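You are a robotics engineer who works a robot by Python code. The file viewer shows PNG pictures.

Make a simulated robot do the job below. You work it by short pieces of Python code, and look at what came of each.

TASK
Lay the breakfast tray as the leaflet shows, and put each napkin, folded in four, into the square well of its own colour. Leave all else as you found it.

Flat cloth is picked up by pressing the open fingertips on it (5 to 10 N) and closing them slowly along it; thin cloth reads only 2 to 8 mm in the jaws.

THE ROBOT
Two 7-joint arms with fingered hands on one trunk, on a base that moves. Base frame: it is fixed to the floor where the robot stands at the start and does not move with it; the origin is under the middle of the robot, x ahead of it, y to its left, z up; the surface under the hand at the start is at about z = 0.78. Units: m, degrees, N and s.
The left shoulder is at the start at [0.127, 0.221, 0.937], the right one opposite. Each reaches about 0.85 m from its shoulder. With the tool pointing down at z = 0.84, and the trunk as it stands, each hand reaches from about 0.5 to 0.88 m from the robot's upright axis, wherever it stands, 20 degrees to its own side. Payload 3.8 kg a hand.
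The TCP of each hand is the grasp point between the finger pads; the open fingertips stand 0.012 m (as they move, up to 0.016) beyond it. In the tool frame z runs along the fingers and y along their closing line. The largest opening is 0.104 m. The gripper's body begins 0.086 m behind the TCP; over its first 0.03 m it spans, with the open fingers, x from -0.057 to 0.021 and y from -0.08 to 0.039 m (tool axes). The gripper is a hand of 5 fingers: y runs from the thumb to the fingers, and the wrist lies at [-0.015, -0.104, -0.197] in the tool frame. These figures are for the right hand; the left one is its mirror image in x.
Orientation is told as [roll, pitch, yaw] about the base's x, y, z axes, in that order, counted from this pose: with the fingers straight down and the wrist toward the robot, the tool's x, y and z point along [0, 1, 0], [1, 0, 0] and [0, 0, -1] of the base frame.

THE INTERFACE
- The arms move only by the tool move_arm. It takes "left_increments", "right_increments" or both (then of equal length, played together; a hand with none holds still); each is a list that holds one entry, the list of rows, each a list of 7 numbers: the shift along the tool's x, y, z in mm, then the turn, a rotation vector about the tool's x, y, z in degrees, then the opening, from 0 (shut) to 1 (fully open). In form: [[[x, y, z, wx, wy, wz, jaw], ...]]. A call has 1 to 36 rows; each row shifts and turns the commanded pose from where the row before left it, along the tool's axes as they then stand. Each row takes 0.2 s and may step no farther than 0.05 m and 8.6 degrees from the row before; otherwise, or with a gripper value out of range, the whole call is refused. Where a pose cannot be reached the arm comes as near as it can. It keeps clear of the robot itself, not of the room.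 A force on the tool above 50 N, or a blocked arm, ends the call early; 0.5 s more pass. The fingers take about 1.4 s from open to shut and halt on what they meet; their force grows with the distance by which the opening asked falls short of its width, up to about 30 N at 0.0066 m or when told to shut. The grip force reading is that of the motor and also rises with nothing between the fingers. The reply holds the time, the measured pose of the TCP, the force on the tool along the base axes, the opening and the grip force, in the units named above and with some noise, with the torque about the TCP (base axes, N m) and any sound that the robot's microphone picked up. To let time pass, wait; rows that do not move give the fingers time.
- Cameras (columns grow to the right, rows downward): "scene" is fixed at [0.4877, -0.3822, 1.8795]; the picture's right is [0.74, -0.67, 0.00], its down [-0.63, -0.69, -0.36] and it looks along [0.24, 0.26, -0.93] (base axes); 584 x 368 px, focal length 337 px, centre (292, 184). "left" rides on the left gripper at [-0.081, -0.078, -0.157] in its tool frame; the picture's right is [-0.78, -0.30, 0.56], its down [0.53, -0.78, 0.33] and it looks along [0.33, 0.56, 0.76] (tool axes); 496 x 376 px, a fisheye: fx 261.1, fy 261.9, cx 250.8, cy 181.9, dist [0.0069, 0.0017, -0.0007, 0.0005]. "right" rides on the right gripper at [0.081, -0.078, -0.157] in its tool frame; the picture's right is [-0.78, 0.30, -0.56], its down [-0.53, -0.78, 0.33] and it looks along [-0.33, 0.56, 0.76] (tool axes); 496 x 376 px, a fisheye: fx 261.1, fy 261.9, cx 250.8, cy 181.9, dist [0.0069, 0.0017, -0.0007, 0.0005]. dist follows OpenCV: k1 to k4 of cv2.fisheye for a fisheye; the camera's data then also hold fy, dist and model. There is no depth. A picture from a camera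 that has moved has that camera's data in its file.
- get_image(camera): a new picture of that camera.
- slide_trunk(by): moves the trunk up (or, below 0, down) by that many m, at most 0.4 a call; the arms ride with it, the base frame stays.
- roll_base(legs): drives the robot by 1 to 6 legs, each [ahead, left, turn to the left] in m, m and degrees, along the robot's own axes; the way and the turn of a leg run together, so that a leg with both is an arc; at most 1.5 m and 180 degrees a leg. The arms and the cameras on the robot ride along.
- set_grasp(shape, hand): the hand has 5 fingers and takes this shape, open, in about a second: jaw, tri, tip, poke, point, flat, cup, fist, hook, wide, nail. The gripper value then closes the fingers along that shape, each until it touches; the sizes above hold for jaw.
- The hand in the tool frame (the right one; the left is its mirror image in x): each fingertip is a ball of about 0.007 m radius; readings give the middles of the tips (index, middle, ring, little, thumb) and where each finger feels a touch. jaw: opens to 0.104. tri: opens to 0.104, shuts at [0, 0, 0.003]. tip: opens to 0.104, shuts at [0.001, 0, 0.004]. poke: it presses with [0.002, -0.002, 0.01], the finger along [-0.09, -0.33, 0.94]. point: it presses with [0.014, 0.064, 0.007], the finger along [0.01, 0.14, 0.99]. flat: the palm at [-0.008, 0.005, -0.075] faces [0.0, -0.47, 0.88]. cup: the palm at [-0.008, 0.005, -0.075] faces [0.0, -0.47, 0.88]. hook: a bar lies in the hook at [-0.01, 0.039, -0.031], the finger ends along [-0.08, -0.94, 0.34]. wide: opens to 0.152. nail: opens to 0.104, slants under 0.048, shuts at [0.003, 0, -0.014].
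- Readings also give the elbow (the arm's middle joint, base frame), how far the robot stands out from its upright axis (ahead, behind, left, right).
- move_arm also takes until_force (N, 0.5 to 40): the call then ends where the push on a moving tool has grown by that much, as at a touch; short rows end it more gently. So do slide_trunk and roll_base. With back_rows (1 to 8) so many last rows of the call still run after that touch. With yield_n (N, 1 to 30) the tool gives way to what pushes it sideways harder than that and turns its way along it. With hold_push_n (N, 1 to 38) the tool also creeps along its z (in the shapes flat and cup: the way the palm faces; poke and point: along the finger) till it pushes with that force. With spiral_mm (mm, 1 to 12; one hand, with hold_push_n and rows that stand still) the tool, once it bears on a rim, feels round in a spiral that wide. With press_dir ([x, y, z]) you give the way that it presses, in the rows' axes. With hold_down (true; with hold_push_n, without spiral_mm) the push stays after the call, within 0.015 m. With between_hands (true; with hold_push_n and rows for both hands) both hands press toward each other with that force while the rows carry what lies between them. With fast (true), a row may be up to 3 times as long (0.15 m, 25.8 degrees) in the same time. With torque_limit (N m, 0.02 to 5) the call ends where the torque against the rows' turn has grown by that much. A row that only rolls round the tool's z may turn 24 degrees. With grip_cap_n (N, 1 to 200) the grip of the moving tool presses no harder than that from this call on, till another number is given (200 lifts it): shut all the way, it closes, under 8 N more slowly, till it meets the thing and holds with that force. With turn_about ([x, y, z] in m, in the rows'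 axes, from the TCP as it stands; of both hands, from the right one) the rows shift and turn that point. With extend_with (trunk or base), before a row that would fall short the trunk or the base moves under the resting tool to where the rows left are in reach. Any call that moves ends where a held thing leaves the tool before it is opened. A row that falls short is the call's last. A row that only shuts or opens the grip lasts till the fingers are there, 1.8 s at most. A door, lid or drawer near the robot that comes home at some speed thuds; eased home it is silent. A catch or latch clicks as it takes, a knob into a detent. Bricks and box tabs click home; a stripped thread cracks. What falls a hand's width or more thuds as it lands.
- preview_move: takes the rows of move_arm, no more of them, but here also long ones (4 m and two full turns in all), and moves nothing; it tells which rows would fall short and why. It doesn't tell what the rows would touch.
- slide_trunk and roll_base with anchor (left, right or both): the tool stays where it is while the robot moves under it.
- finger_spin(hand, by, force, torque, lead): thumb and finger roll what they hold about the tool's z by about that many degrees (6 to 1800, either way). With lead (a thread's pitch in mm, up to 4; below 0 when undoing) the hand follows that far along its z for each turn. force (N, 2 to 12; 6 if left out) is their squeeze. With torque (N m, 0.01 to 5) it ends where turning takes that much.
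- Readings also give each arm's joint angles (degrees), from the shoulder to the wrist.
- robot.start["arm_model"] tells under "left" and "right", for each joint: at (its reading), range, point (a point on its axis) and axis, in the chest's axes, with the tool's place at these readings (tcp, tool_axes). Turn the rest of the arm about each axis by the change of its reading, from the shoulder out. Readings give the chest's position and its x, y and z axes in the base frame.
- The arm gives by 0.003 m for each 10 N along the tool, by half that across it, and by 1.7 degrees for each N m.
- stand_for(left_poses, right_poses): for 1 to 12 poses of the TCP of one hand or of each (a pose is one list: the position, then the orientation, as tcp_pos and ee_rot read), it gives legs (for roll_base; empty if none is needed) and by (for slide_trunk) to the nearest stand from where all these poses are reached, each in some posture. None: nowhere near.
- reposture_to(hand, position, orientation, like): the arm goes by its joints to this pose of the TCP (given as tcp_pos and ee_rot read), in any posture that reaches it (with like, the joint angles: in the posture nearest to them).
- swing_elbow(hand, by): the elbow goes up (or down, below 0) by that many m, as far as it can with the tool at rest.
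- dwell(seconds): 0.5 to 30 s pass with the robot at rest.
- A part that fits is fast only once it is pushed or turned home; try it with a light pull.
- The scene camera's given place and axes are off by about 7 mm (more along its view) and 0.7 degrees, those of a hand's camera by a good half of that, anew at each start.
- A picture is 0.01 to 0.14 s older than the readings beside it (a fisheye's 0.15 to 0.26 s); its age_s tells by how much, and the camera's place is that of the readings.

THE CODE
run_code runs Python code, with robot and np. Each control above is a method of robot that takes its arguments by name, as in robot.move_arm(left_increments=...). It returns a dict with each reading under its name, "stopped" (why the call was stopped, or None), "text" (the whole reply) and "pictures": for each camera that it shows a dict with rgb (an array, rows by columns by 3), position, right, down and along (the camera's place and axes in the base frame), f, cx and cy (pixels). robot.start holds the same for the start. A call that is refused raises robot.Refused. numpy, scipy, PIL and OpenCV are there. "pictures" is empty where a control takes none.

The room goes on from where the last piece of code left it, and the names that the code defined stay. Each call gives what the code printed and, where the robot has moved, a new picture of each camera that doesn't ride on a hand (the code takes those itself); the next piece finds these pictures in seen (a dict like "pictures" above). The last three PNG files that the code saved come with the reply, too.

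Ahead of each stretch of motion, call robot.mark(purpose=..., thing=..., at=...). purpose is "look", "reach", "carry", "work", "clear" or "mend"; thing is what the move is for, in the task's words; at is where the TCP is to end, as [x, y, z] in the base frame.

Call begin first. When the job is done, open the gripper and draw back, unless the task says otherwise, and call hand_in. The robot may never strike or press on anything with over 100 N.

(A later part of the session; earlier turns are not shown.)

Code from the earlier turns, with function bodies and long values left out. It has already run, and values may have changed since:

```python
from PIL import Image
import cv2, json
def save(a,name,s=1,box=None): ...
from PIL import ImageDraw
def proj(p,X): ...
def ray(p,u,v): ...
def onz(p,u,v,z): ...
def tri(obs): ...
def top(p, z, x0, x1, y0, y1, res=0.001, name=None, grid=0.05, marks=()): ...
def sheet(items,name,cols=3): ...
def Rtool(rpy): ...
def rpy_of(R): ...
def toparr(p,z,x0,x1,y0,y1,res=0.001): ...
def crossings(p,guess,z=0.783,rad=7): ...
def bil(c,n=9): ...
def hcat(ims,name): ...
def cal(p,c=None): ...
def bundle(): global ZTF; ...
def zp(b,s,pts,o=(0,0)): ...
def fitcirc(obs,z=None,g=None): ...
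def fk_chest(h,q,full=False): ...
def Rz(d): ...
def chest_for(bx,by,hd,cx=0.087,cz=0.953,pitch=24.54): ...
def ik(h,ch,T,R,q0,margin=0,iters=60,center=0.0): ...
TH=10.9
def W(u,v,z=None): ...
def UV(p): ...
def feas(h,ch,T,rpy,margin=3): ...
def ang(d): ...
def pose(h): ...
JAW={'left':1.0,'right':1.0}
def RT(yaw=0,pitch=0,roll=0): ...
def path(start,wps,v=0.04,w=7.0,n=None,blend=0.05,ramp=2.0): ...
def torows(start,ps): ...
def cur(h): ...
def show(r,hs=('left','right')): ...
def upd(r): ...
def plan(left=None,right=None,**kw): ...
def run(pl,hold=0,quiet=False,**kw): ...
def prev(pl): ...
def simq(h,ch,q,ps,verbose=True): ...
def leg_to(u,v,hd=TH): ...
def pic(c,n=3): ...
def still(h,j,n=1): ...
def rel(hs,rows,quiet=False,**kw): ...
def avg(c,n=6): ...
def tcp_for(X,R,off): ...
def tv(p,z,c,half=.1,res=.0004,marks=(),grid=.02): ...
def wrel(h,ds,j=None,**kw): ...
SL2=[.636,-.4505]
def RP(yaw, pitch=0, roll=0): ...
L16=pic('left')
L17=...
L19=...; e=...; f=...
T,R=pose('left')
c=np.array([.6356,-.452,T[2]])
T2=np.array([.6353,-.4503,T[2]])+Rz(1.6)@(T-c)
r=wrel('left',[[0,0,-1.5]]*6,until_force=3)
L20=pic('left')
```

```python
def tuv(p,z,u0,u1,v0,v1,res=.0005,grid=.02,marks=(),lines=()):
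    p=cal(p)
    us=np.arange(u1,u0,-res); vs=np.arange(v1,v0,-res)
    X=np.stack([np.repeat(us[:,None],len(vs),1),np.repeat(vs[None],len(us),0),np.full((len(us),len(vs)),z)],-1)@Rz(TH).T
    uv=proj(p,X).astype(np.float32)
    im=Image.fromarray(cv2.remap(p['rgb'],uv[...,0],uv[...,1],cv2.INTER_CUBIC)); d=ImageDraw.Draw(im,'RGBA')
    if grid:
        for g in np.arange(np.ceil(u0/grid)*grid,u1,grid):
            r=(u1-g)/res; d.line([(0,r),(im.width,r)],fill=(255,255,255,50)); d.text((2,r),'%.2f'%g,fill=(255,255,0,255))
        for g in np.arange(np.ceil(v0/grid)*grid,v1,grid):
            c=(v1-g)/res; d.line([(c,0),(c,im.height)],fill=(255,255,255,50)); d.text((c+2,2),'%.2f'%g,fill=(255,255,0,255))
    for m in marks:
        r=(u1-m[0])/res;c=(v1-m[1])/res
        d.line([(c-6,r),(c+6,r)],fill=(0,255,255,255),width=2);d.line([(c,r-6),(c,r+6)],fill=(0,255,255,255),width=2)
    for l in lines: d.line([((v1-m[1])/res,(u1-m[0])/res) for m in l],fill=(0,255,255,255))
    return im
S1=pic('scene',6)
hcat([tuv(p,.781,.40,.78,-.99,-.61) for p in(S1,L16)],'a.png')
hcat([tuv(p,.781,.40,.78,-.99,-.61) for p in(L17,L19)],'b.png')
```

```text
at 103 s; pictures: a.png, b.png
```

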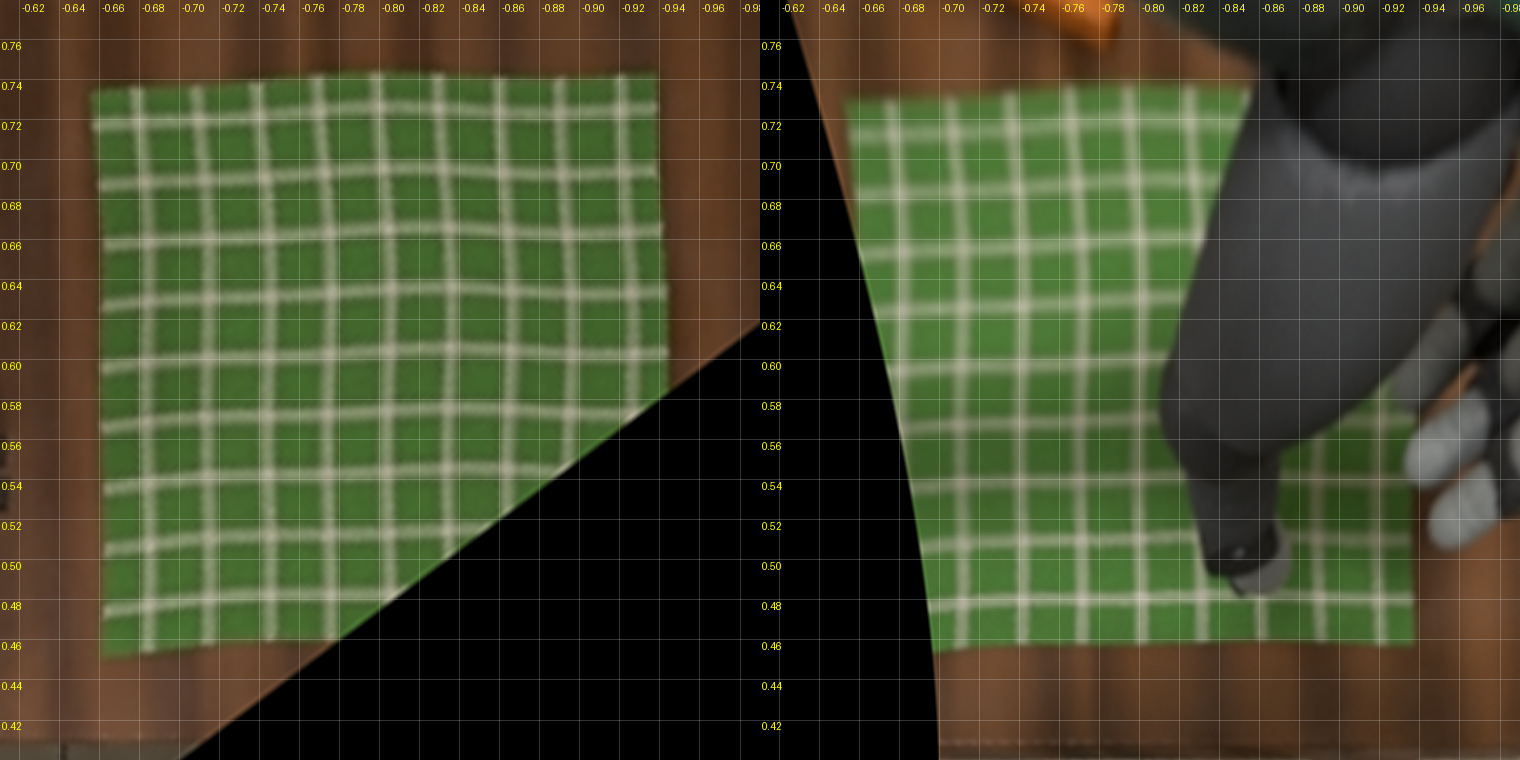

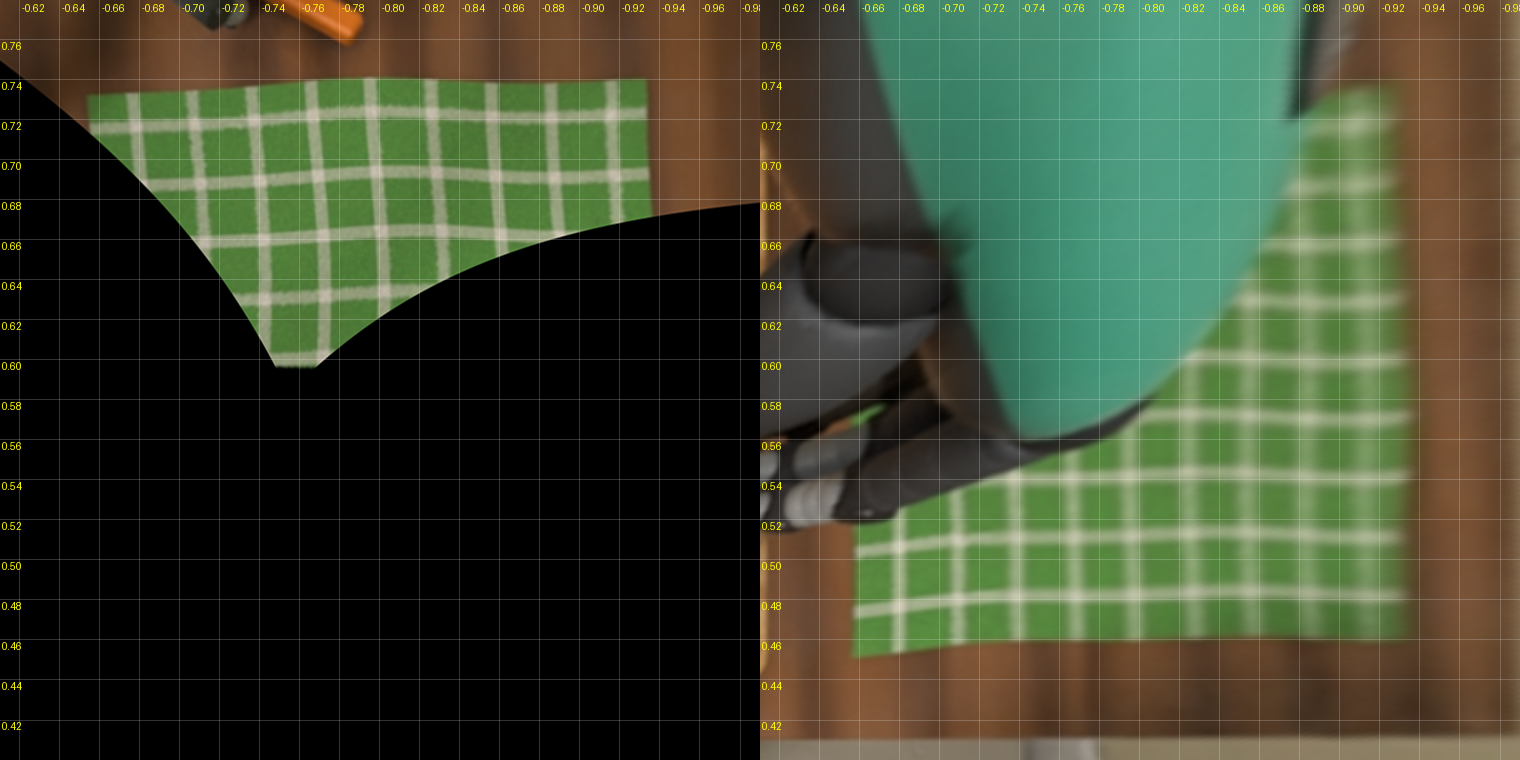

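```python
robot.mark(purpose='clear',thing='orange spoon',at=list(W(.52,-.56,.86)))
r=wrel('left',[[0,0,0]],j=.10,quiet=True) if False else None
R=pose('left')[1]; up=R.T@np.array([0,0,1.])
r=rel('left',[[0,0,0,0,0,0,.10],[*(up*1),0,0,0,.125],[*(up*3),0,0,0,.135],[*(up*8),0,0,0,.135]],quiet=True)
T,R=pose('left')
PL=W(.594,-.687,.803);PR=W(.599,-.913,.803); RL=RP(1,0,4);RR=RP(1,0,-4)
robot.mark(purpose='reach',thing='green napkin',at=list(W(.594,-.687,.793)))
pl=plan(left=[([T[0],T[1],.865],None,.16),(W(.585,-.67,.88),RP(-15,0,4),.33),(PL+[0,0,.035],RL,.33),(PL,RL,.33)],right=[(W(.595,-.94,.89),RR,.33),(PR+[0,0,.035],RR,.33),(PR,RR,.33)],v=.034,blend=.03)
t=robot.preview_move(**{h+'_increments':[torows(cur(h),ps)] for h,ps in pl.items()})['text'];print(t)
if t.startswith('every row'):
    r=run(pl,hold=1)
    def both(name='l.png',n=2):
        global LP,RP_
        LP=pic('left',n);RP_=pic('right',n)
        hcat([Image.fromarray(p['rgb']).resize((744,564),Image.BICUBIC) for p in(LP,RP_)],name)
    both()
    hcat([tuv(p,.781,.40,.78,-.99,-.61,marks=[UV(pose('left')[0]),UV(pose('right')[0])]) for p in(LP,RP_)],'a.png')
    S1=pic('scene',4); tv(S1,.799,SL2,.1,.00028,marks=[e,f,SL2],grid=.01).save('b.png')
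```

```text
every row is in reach
left fingertips at the last pose, as now bent (base frame): [[0.731, -0.566, 0.8], [0.729, -0.549, 0.798], [0.725, -0.532, 0.801], [0.724, -0.516, 0.812], [0.696, -0.567, 0.8]]
right fingertips at the last pose, as now bent (base frame): [[0.809, -0.767, 0.8], [0.812, -0.784, 0.798], [0.817, -0.8, 0.801], [0.82, -0.815, 0.816], [0.713, -0.794, 0.8]]
t 108.9 stopped None
  left [0.7139, -0.5649, 0.8027] uv [ 0.5942 -0.6897] [-4.0, 0.2, 11.9] F [0.2, 0.5, 0.3] gap 0.0484 grip 0.1 q [118.9, 50.0, -86.9, 117.1, 63.2, -78.1, 71.7] elb [0.4002, -0.3016, 0.9681]
  right [0.7626, -0.7836, 0.8054] uv [ 0.6007 -0.9137] [4.1, 0.1, 11.7] F [-0.9, 0.1, -0.7] gap 0.0504 grip 0.1 q [121.1, 51.4, -89.1, 116.4, -115.3, 75.4, -110.7] elb [0.5611, -1.1427, 0.9749]
  | left joints allow a turn about the tool's z of: [210.0, -140.0]
  | right joints allow a turn about the tool's z of: [310.0, -40.0]
at 109 s; pictures: scene, l.png, a.png, b.png
```

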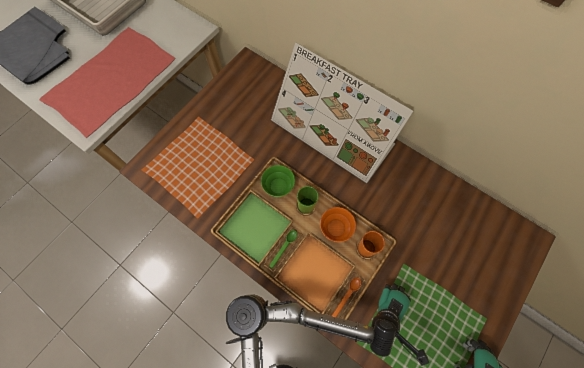

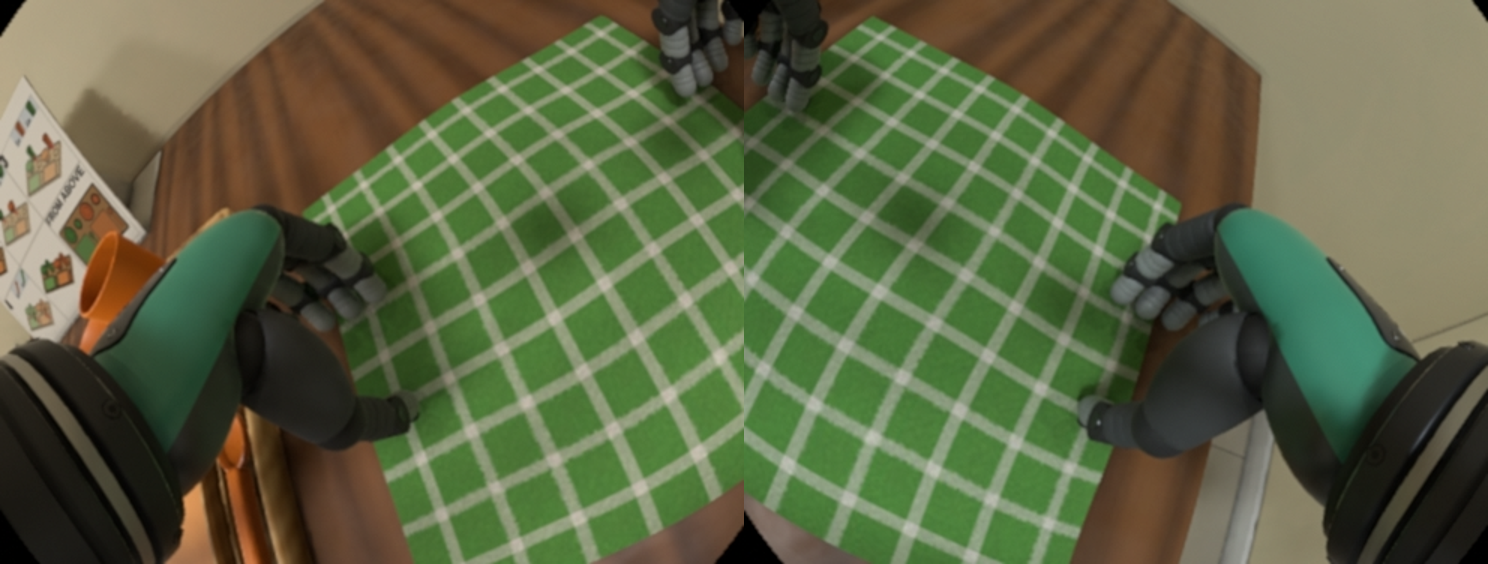

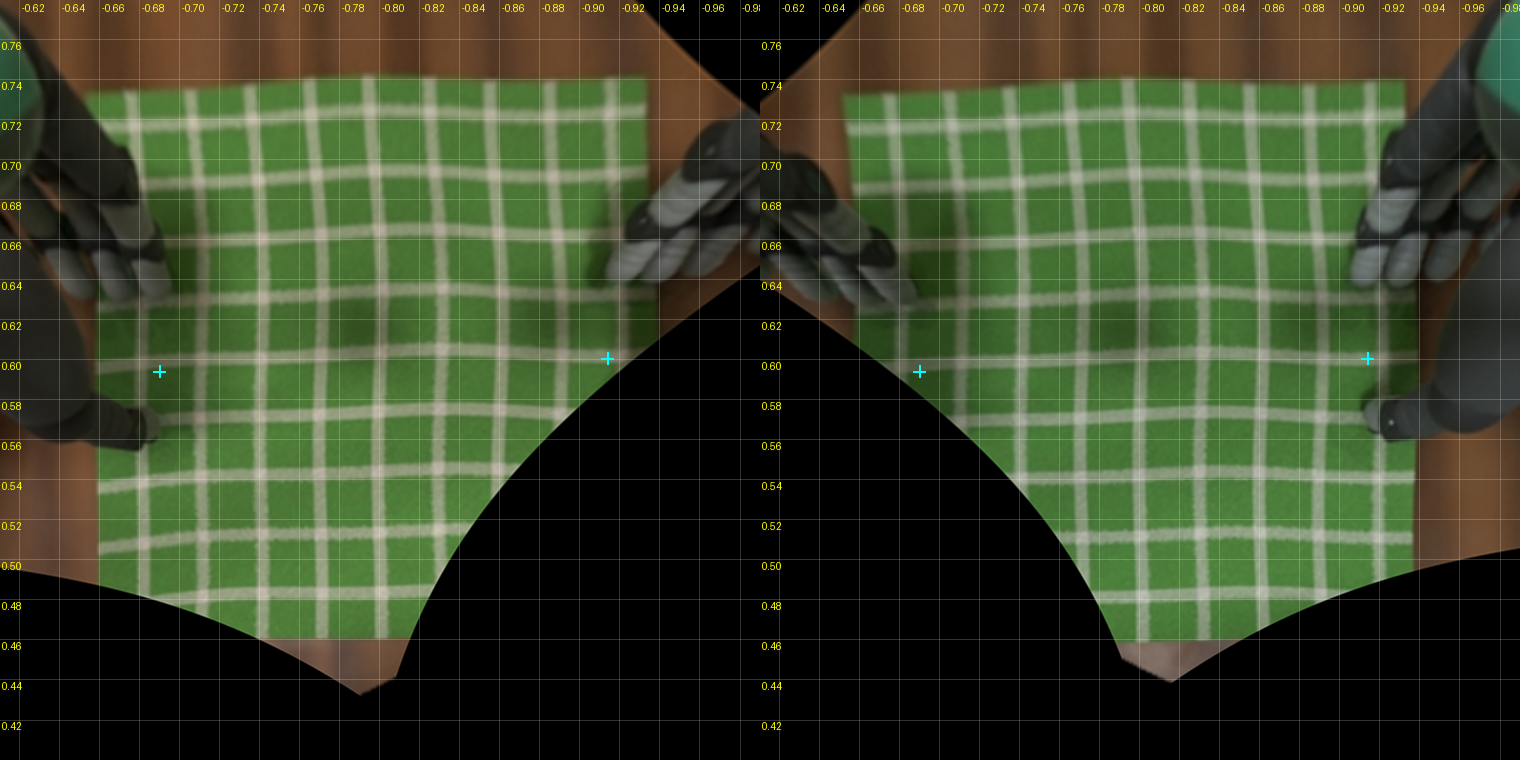

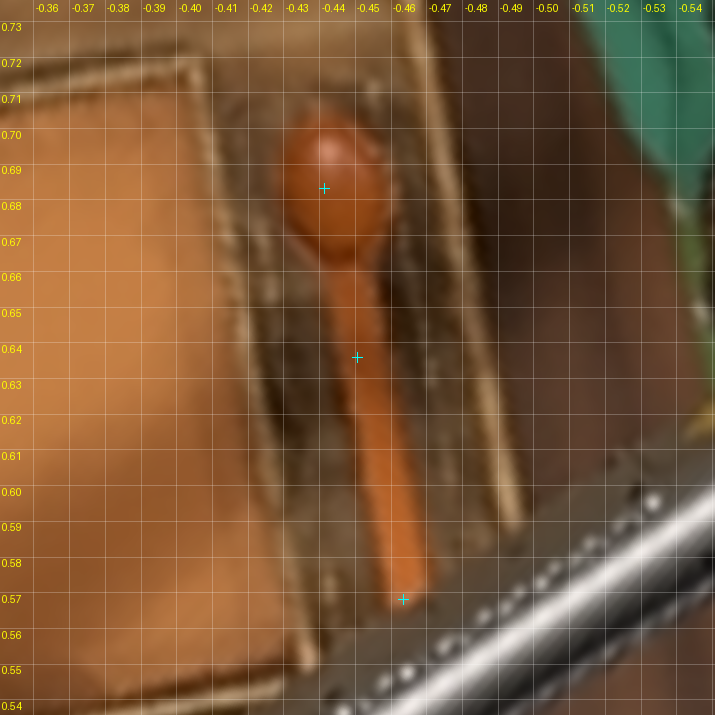

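```python
robot.mark(purpose='work',thing='green napkin',at=list(W(.594,-.687,.793)))
pL=pose('left')[0];pR=pose('right')[0]
r=run(plan(left=[(W(.594,-.688,.796),None,None)],right=[(W(.599,-.912,.796),None,None)],v=.006),quiet=True)
r=rel(['left','right'],[[0]*6+[.33]]*4,hold_push_n=7)
print(r['left_fingertips'],r['right_fingertips'])
js=list(np.linspace(.33,0,13)[1:])+[0,0]
r=rel(['left','right'],[[0]*6+[j] for j in js],hold_push_n=7,grip_cap_n=20)
print(r['left_fingertips'],r['right_fingertips'])
both()
hcat([tuv(p,.781,.40,.78,-.99,-.61,marks=[UV(pose('left')[0]),UV(pose('right')[0])]) for p in(LP,RP_)],'a.png')
```

```text
t 111.5 stopped None
  left [0.7136, -0.561, 0.7928] uv [ 0.5946 -0.6858] [-4.0, -0.3, 11.8] F [0.2, -0.3, 7.2] gap 0.0494 grip 0.1 q [117.5, 50.5, -87.4, 117.5, 61.1, -76.9, 72.1] elb [0.395, -0.2979, 0.9613]
  right [0.7604, -0.7815, 0.7907] uv [ 0.5989 -0.9112] [4.1, -0.4, 11.5] F [1.1, -0.2, 8.4] gap 0.051 grip 0.0 q [119.7, 51.3, -89.9, 117.0, -117.6, 74.5, -109.4] elb [0.5635, -1.1435, 0.9684]
  | left_touch: [-, [0.0144, 0.0296, 0.0112], -, -, -]
  | right_touch: [-, [-0.0143, 0.0304, 0.0111], -, -, -]
  | left joints allow a turn about the tool's z of: [210.0, -140.0]
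  | right joints allow a turn about the tool's z of: [310.0, -40.0]
[[-0.0059, 0.0313, 0.0046], [0.0118, 0.0306, 0.0028], [0.0281, 0.0317, 0.0004], [0.0427, 0.0345, -0.0121], [0.0007, -0.0329, 0.0034]] [[0.0056, 0.0322, 0.0039], [-0.0106, 0.032, 0.0037], [-0.0274, 0.0326, 0.0002], [-0.0424, 0.0348, -0.0123], [0.0001, -0.0332, 0.0026]]
t 112.7 stopped stopped in row 2 (left hand): the held thing left the tool; the commanded pose is now the measured one
  left [0.7149, -0.5626, 0.7938] uv [ 0.5956 -0.6876] [-4.0, -0.4, 11.8] F [0.0, 0.5, 2.6] gap 0.04 grip 0.2 q [117.6, 50.6, -87.3, 117.6, 61.0, -77.0, 72.1] elb [0.3974, -0.2976, 0.9649]
  right [0.76, -0.7812, 0.7903] uv [ 0.5986 -0.9108] [4.0, -0.5, 11.6] F [2.0, 0.9, 2.3] gap 0.0238 grip 7.5 q [119.7, 51.4, -89.9, 117.3, -117.8, 74.6, -109.2] elb [0.5628, -1.1465, 0.9686]
  | left_touch: [-, [0.015, 0.024, 0.0112], -, -, -]
  | left joints allow a turn about the tool's z of: [210.0, -140.0]
  | right joints allow a turn about the tool's z of: [310.0, -40.0]
  | stopped in row 2 (left hand): the held thing left the tool; the commanded pose is now the measured one
[[-0.0063, 0.0275, 0.0038], [0.0114, 0.0261, 0.004], [0.0279, 0.0275, 0.0004], [0.0426, 0.03, -0.0116], [-0.0004, -0.0285, 0.0029]] [[0.0054, 0.0163, 0.0034], [-0.0114, 0.0191, 0.0026], [-0.0273, 0.0154, 0.0], [-0.0434, 0.0187, -0.0119], [0.001, -0.0117, 0.0009]]
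at 113 s; pictures: scene, l.png, a.png
```

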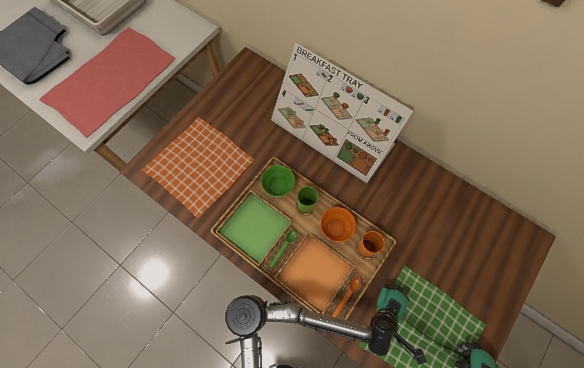

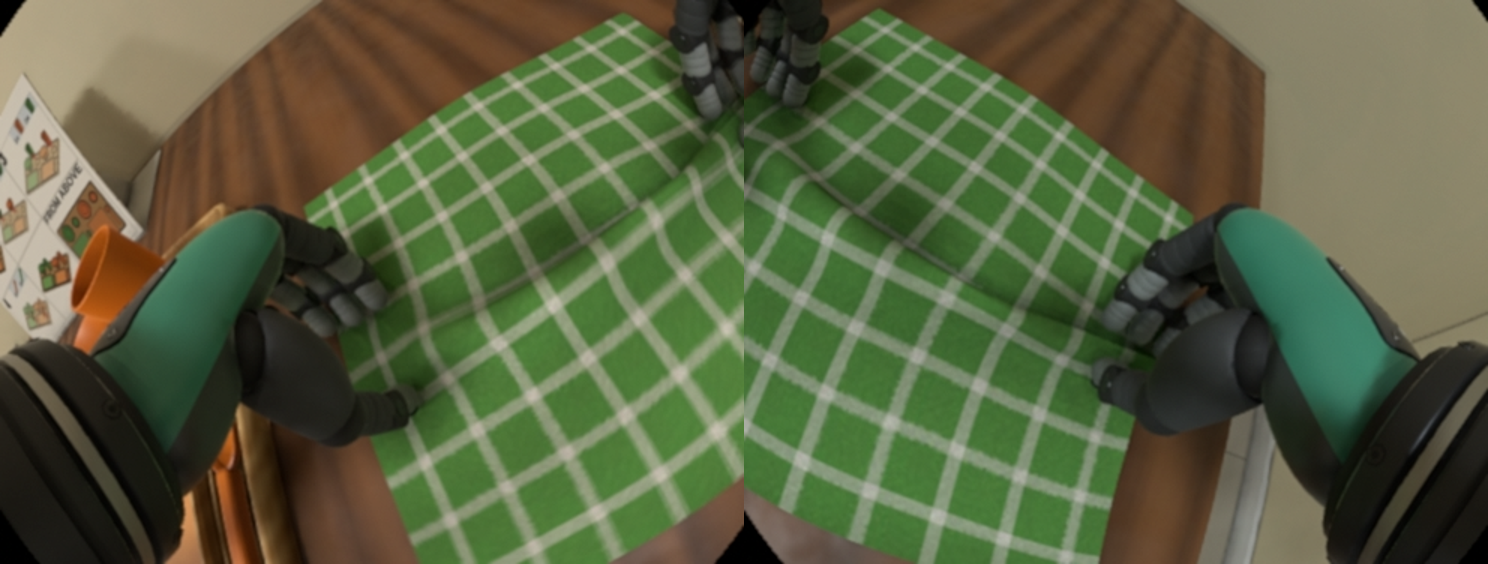

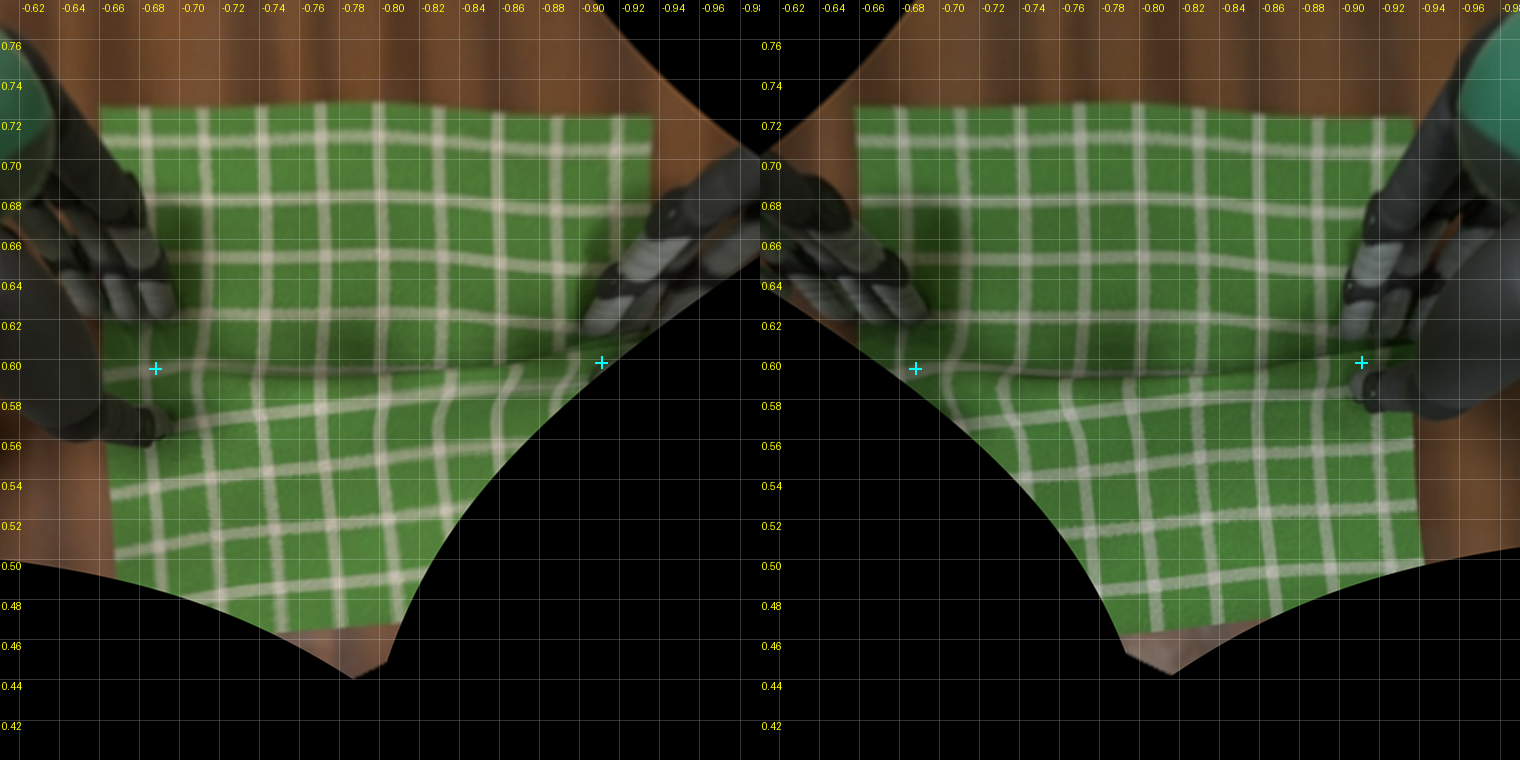

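```python
def rel2(rl,rr,quiet=False,**kw):
    r=upd(robot.move_arm(left_increments=[[list(map(float,x)) for x in rl]],right_increments=[[list(map(float,x)) for x in rr]],**kw))
    JAW['left']=rl[-1][6];JAW['right']=rr[-1][6]
    if not quiet: show(r)
    return r
jl=[.263]*3+list(np.linspace(.263,0,10)[1:])+[0,0]; jr=[.157]*3+list(np.linspace(.157,0,10)[1:])+[0,0]
r=rel2([[0]*6+[j] for j in jl],[[0]*6+[j] for j in jr],hold_push_n=7,grip_cap_n=200)
print(r['left_fingertips'],r['right_fingertips'])
both()
hcat([tuv(p,.781,.40,.78,-.99,-.61,marks=[UV(pose('left')[0]),UV(pose('right')[0])]) for p in(LP,RP_)],'a.png')
```

```text
t 119.1 stopped stopped in row 13 (right hand): the held thing left the tool; the commanded pose is now the measured one
  left [0.7162, -0.5622, 0.7914] uv [ 0.597  -0.6875] [-4.3, -0.8, 11.8] F [-0.1, -0.2, 1.2] gap 0.0048 grip 30.1 q [117.0, 50.5, -87.0, 117.7, 60.3, -76.6, 72.3] elb [0.4001, -0.3015, 0.9594]
  right [0.7623, -0.7793, 0.7891] uv [ 0.6012 -0.9094] [3.9, -0.7, 11.8] F [0.9, 0.5, 1.7] gap 0.001 grip 29.8 q [119.5, 51.2, -89.8, 117.2, -118.2, 74.5, -109.1] elb [0.5629, -1.1446, 0.9703]
  | left joints allow a turn about the tool's z of: [210.0, -140.0]
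  | right joints allow a turn about the tool's z of: [310.0, -40.0]
  | stopped in row 13 (right hand): the held thing left the tool; the commanded pose is now the measured one
[[-0.0049, 0.0091, 0.0033], [0.0114, 0.0081, 0.0016], [0.0282, 0.0063, 0.0], [0.0419, 0.0084, -0.0129], [0.0011, -0.0014, 0.0008]] [[0.0067, -0.0012, -0.0001], [-0.0118, 0.0047, 0.0017], [-0.0281, 0.0025, -0.0001], [-0.0433, 0.0055, -0.0128], [-0.0017, 0.0138, -0.0073]]
at 122 s; pictures: scene, l.png, a.png
```

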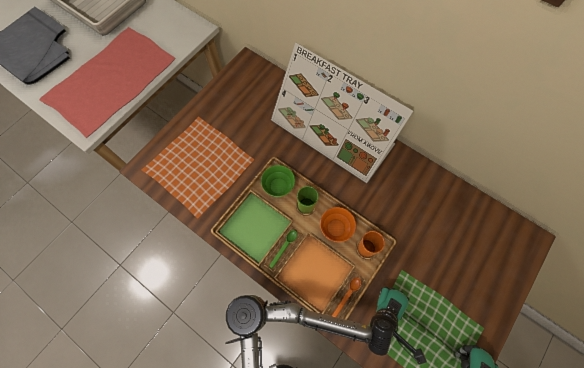

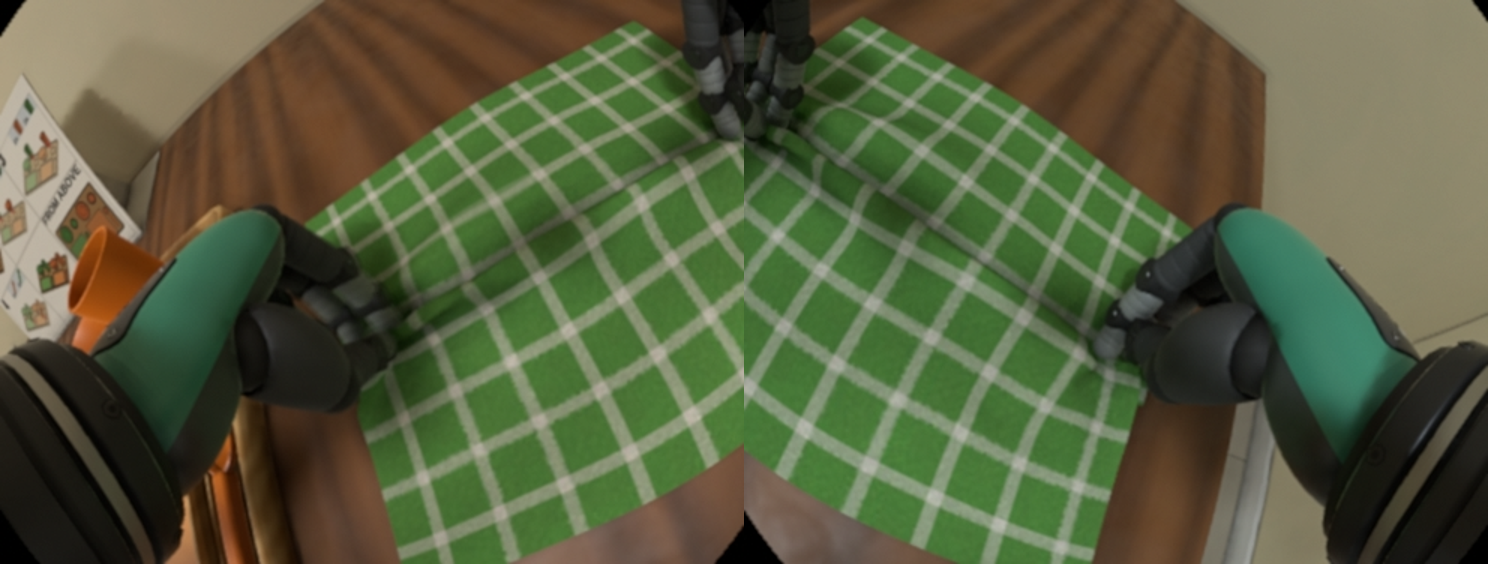

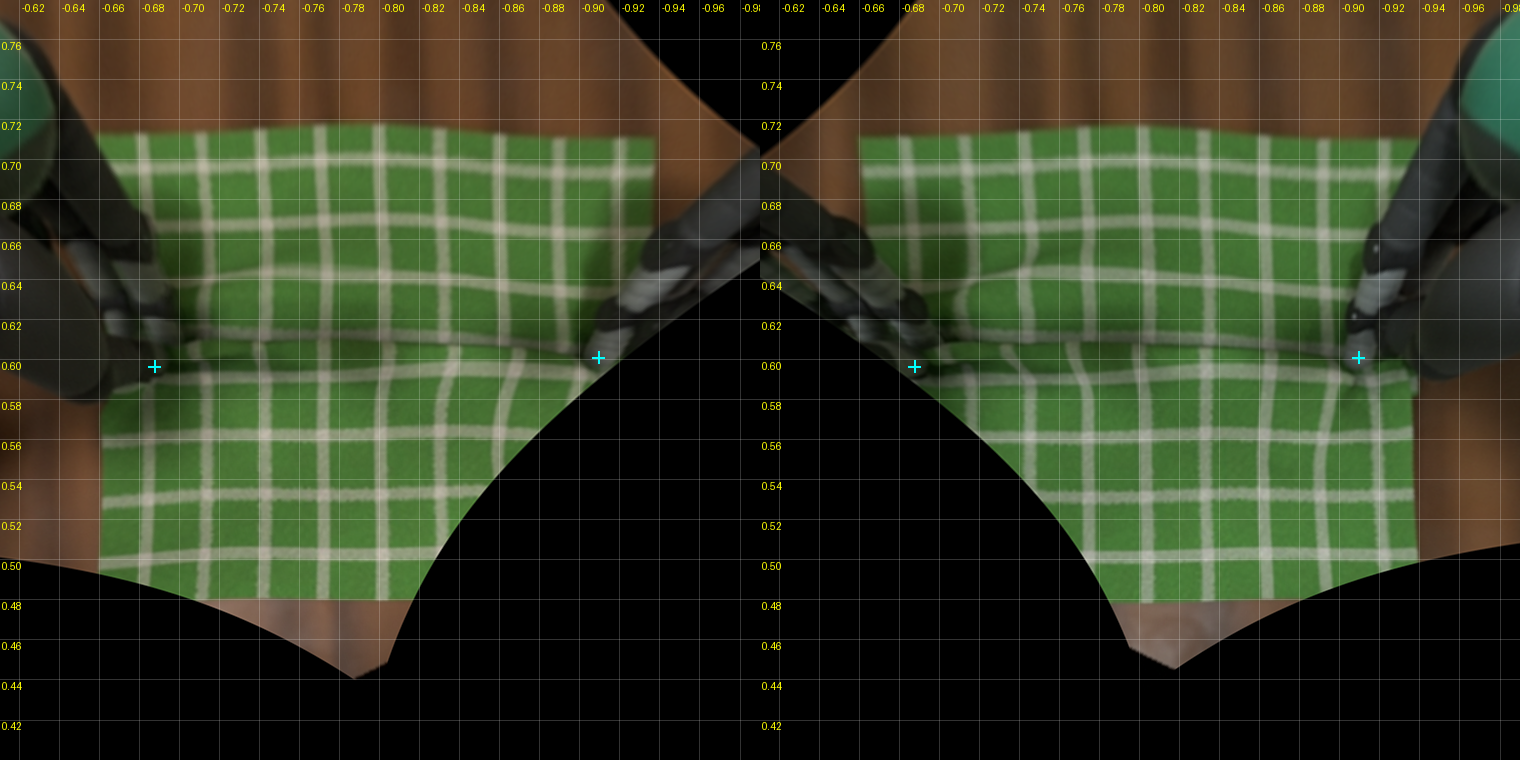

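```python
def wrel2(dl,dr,jl=None,jr=None,**kw):
    Rl=pose('left')[1];Rr=pose('right')[1]
    jl=JAW['left'] if jl is None else jl; jr=JAW['right'] if jr is None else jr
    return rel2([[*(Rl.T@Rz(TH)@np.array(d,float)),0,0,0,jl] for d in dl],[[*(Rr.T@Rz(TH)@np.array(d,float)),0,0,0,jr] for d in dr],**kw)
d=[[0,0,4],[0,0,8],[0,0,10],[0,0,10],[0,0,8]]
r=wrel2(d,d,grip_cap_n=16)
print(r['left_fingertips'],r['right_fingertips'])
both()
```

```text
t 127.9 stopped None
  left [0.7165, -0.5621, 0.8287] uv [ 0.5973 -0.6874] [-4.3, -0.8, 11.8] F [-0.2, 0.0, -0.5] gap 0.0005 grip 16.0 q [119.8, 50.0, -83.6, 116.5, 64.9, -80.1, 69.9] elb [0.4012, -0.3016, 0.974]
  right [0.7638, -0.7813, 0.8274] uv [ 0.6023 -0.9116] [4.0, -0.6, 11.6] F [-0.3, -0.5, -0.5] gap 0.0003 grip 15.7 q [122.5, 50.7, -86.7, 115.8, -113.5, 77.7, -111.7] elb [0.5641, -1.1422, 0.9832]
  | left joints allow a turn about the tool's z of: [200.0, -140.0]
  | right joints allow a turn about the tool's z of: [310.0, -40.0]
[[-0.0073, 0.0089, 0.0047], [0.0117, 0.0087, 0.0024], [0.0279, 0.0031, 0.0004], [0.0429, 0.0051, -0.0123], [-0.001, -0.0019, 0.0004]] [[0.0067, -0.0002, 0.0019], [-0.0121, 0.0047, 0.0025], [-0.0267, 0.0041, -0.0005], [-0.0433, 0.0055, -0.0128], [-0.0008, 0.0141, -0.0058]]
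at 131 s; pictures: scene, l.png
```

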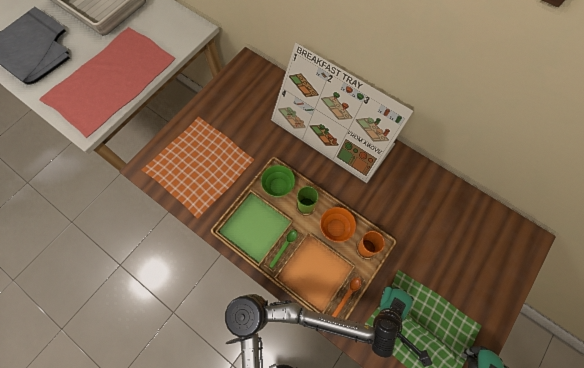

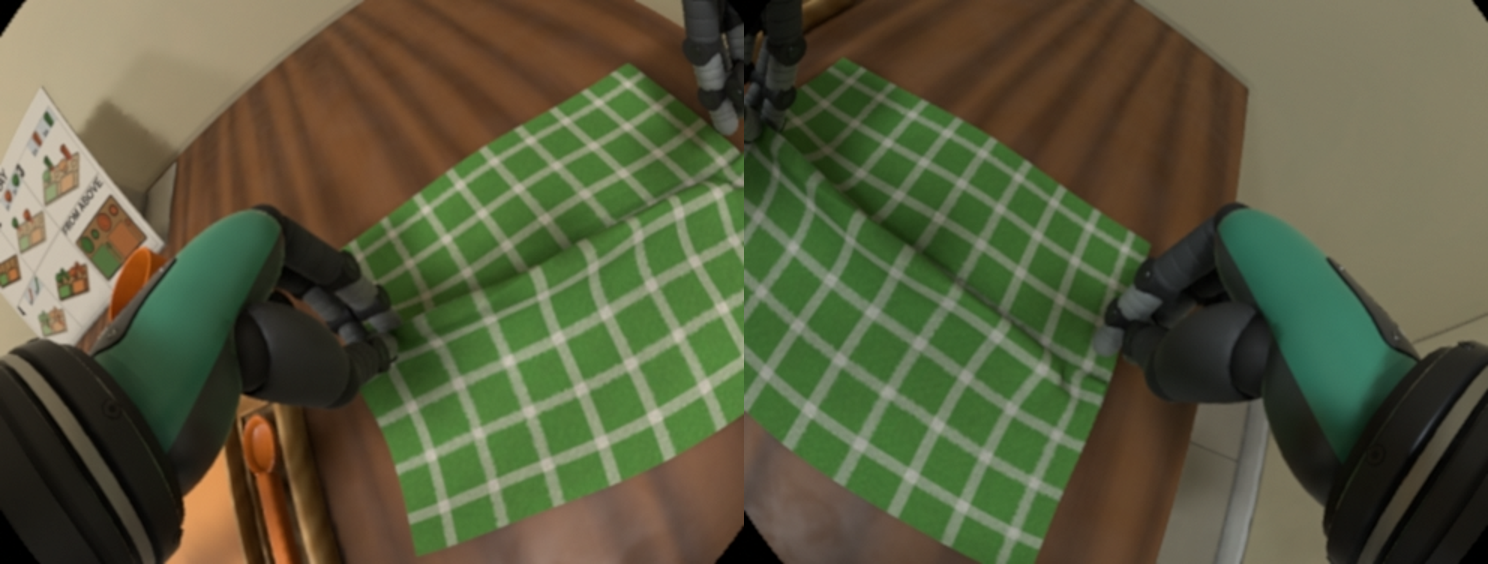

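```python
hcat([tuv(p,.79,.48,.72,-.99,-.75,res=.00032,marks=[UV(pose('right')[0])]) for p in(LP,RP_)],'a.png')
hcat([Image.fromarray(LP['rgb']).crop((370,50,496,200)).resize((756,900),Image.BICUBIC),Image.fromarray(RP_['rgb']).crop((160,180,286,330)).resize((756,900),Image.BICUBIC)],'b.png')
```

```text
at 131 s; pictures: a.png, b.png
```

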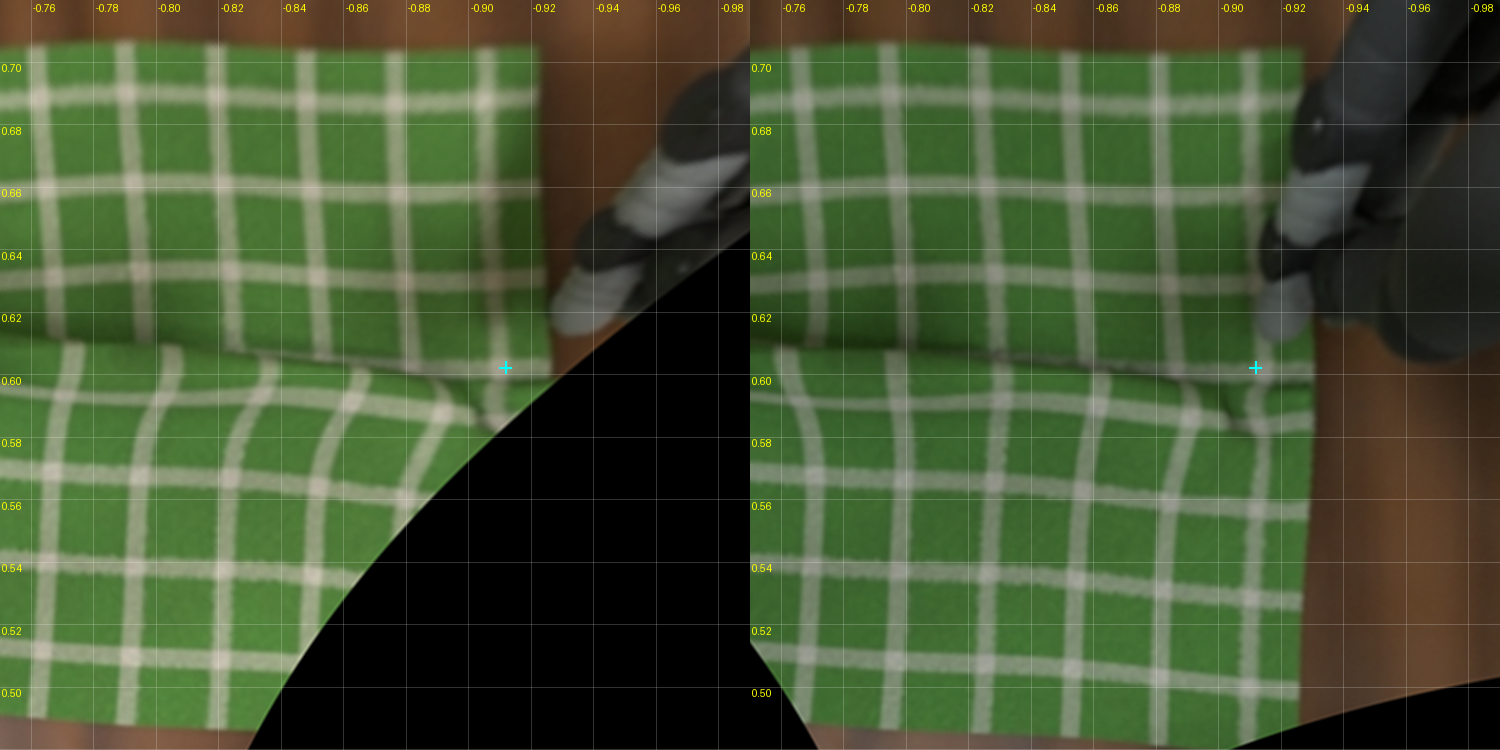

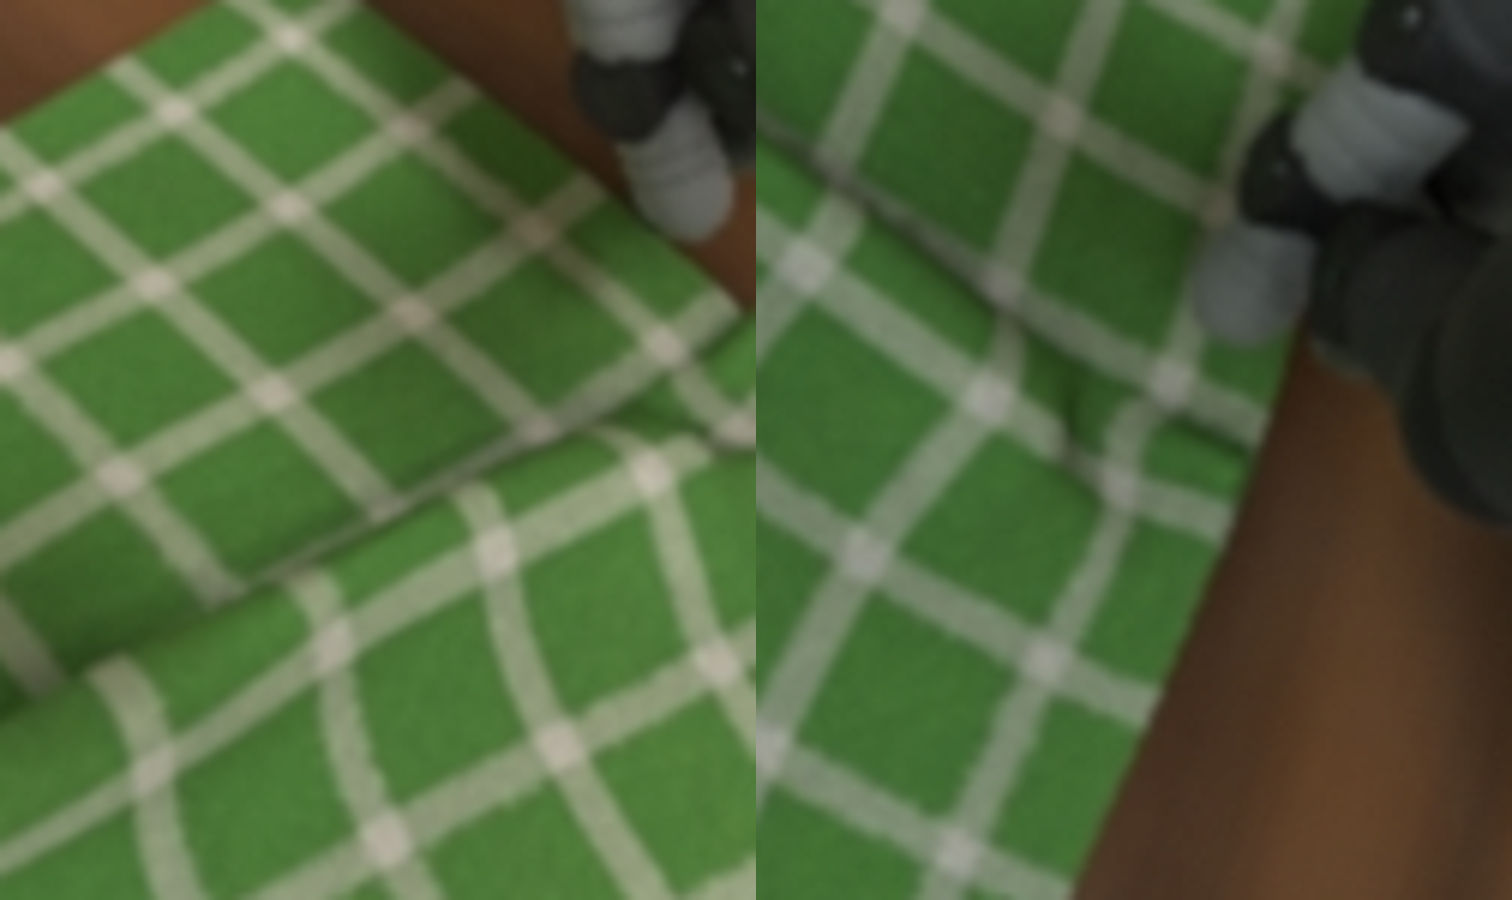

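```python
robot.mark(purpose='mend',thing='green napkin',at=list(W(.593,-.903,.792)))
RR=RP(1,0,-2)
r=run(plan(right=[(W(.594,-.905,.818),RR,.13),(W(.593,-.903,.796),RR,.13)],v=.008),hold=1)
print(r['right_fingertips'])
r=rel('right',[[0]*6+[.13]]*3+[[0]*6+[j] for j in(.18,.23,.28,.33,.37)],hold_push_n=5)
print(r['right_fingertips'])
both()
```

```text
t 133.1 stopped None
  right [0.7513, -0.7742, 0.7956] uv [ 0.5913 -0.9023] [1.9, 0.1, 11.9] F [1.0, 0.2, 0.6] gap 0.011 grip 0.1 q [120.2, 49.1, -89.1, 117.7, -117.5, 78.3, -108.5] elb [0.5671, -1.1339, 0.9723]
  | right joints allow a turn about the tool's z of: [310.0, -40.0]
[[0.0063, 0.0006, -0.0012], [-0.0122, 0.0098, 0.0015], [-0.0272, 0.0164, -0.0005], [-0.0421, 0.0185, -0.0121], [-0.0008, 0.0109, -0.0066]]
t 136.9 stopped None
  right [0.7521, -0.7738, 0.7931] uv [ 0.5922 -0.9021] [1.9, -0.5, 11.8] F [0.8, -0.2, 5.4] gap 0.0592 grip 0.2 q [119.7, 49.1, -89.3, 118.0, -118.7, 78.0, -108.0] elb [0.5688, -1.1337, 0.9683]
  | right joints allow a turn about the tool's z of: [310.0, -40.0]
[[0.0058, 0.0358, 0.0038], [-0.0107, 0.0388, 0.0035], [-0.0277, 0.0349, -0.0006], [-0.0424, 0.0369, -0.0124], [-0.0003, -0.0362, 0.003]]
at 139 s; pictures: scene, l.png
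```

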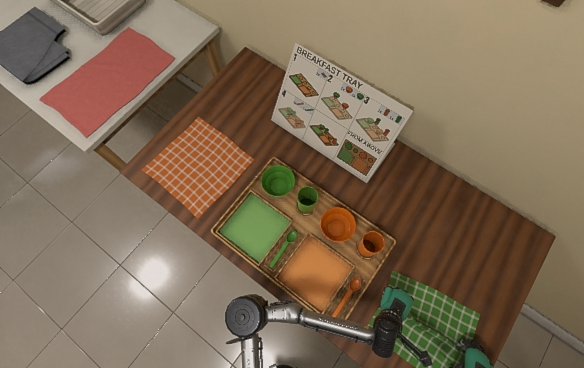

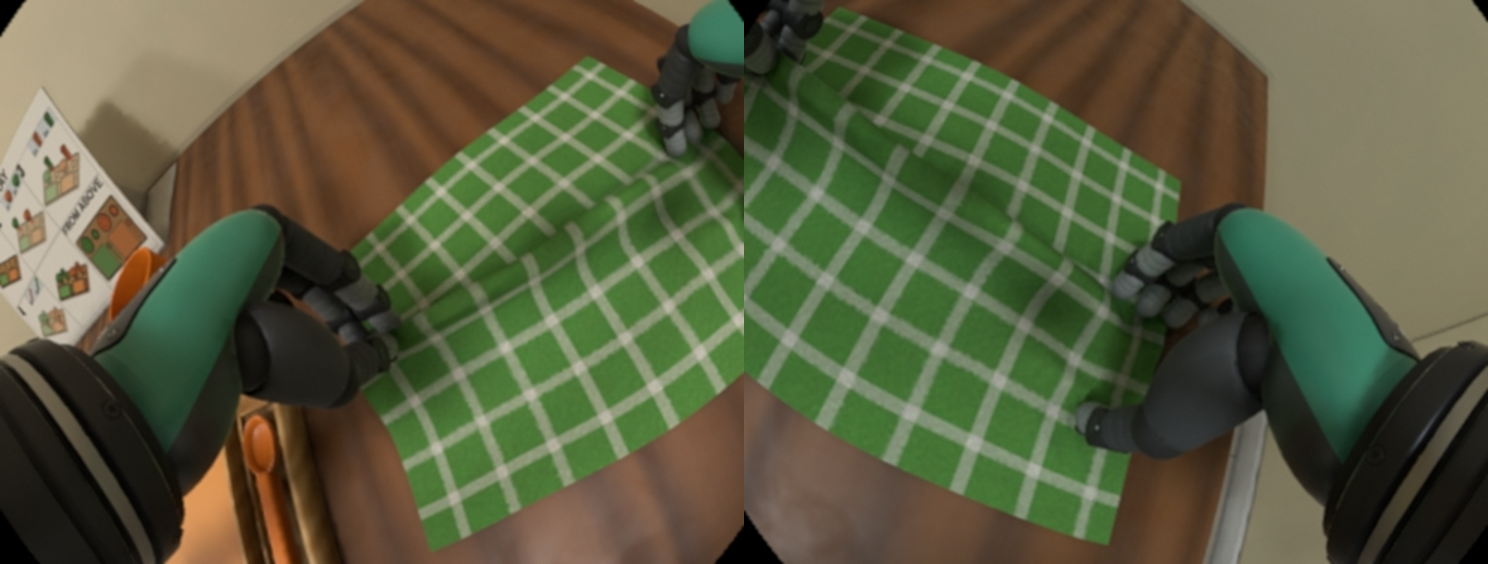

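```python
hcat([tuv(p,.783,.46,.76,-.97,-.67,res=.0004,marks=[UV(pose('right')[0])]) for p in(LP,RP_)],'a.png')
hcat([Image.fromarray(LP['rgb']).crop((370,30,496,180)).resize((756,900),Image.BICUBIC),Image.fromarray(RP_['rgb']).crop((170,150,296,300)).resize((756,900),Image.BICUBIC)],'b.png')
```

```text
at 139 s; pictures: a.png, b.png
```

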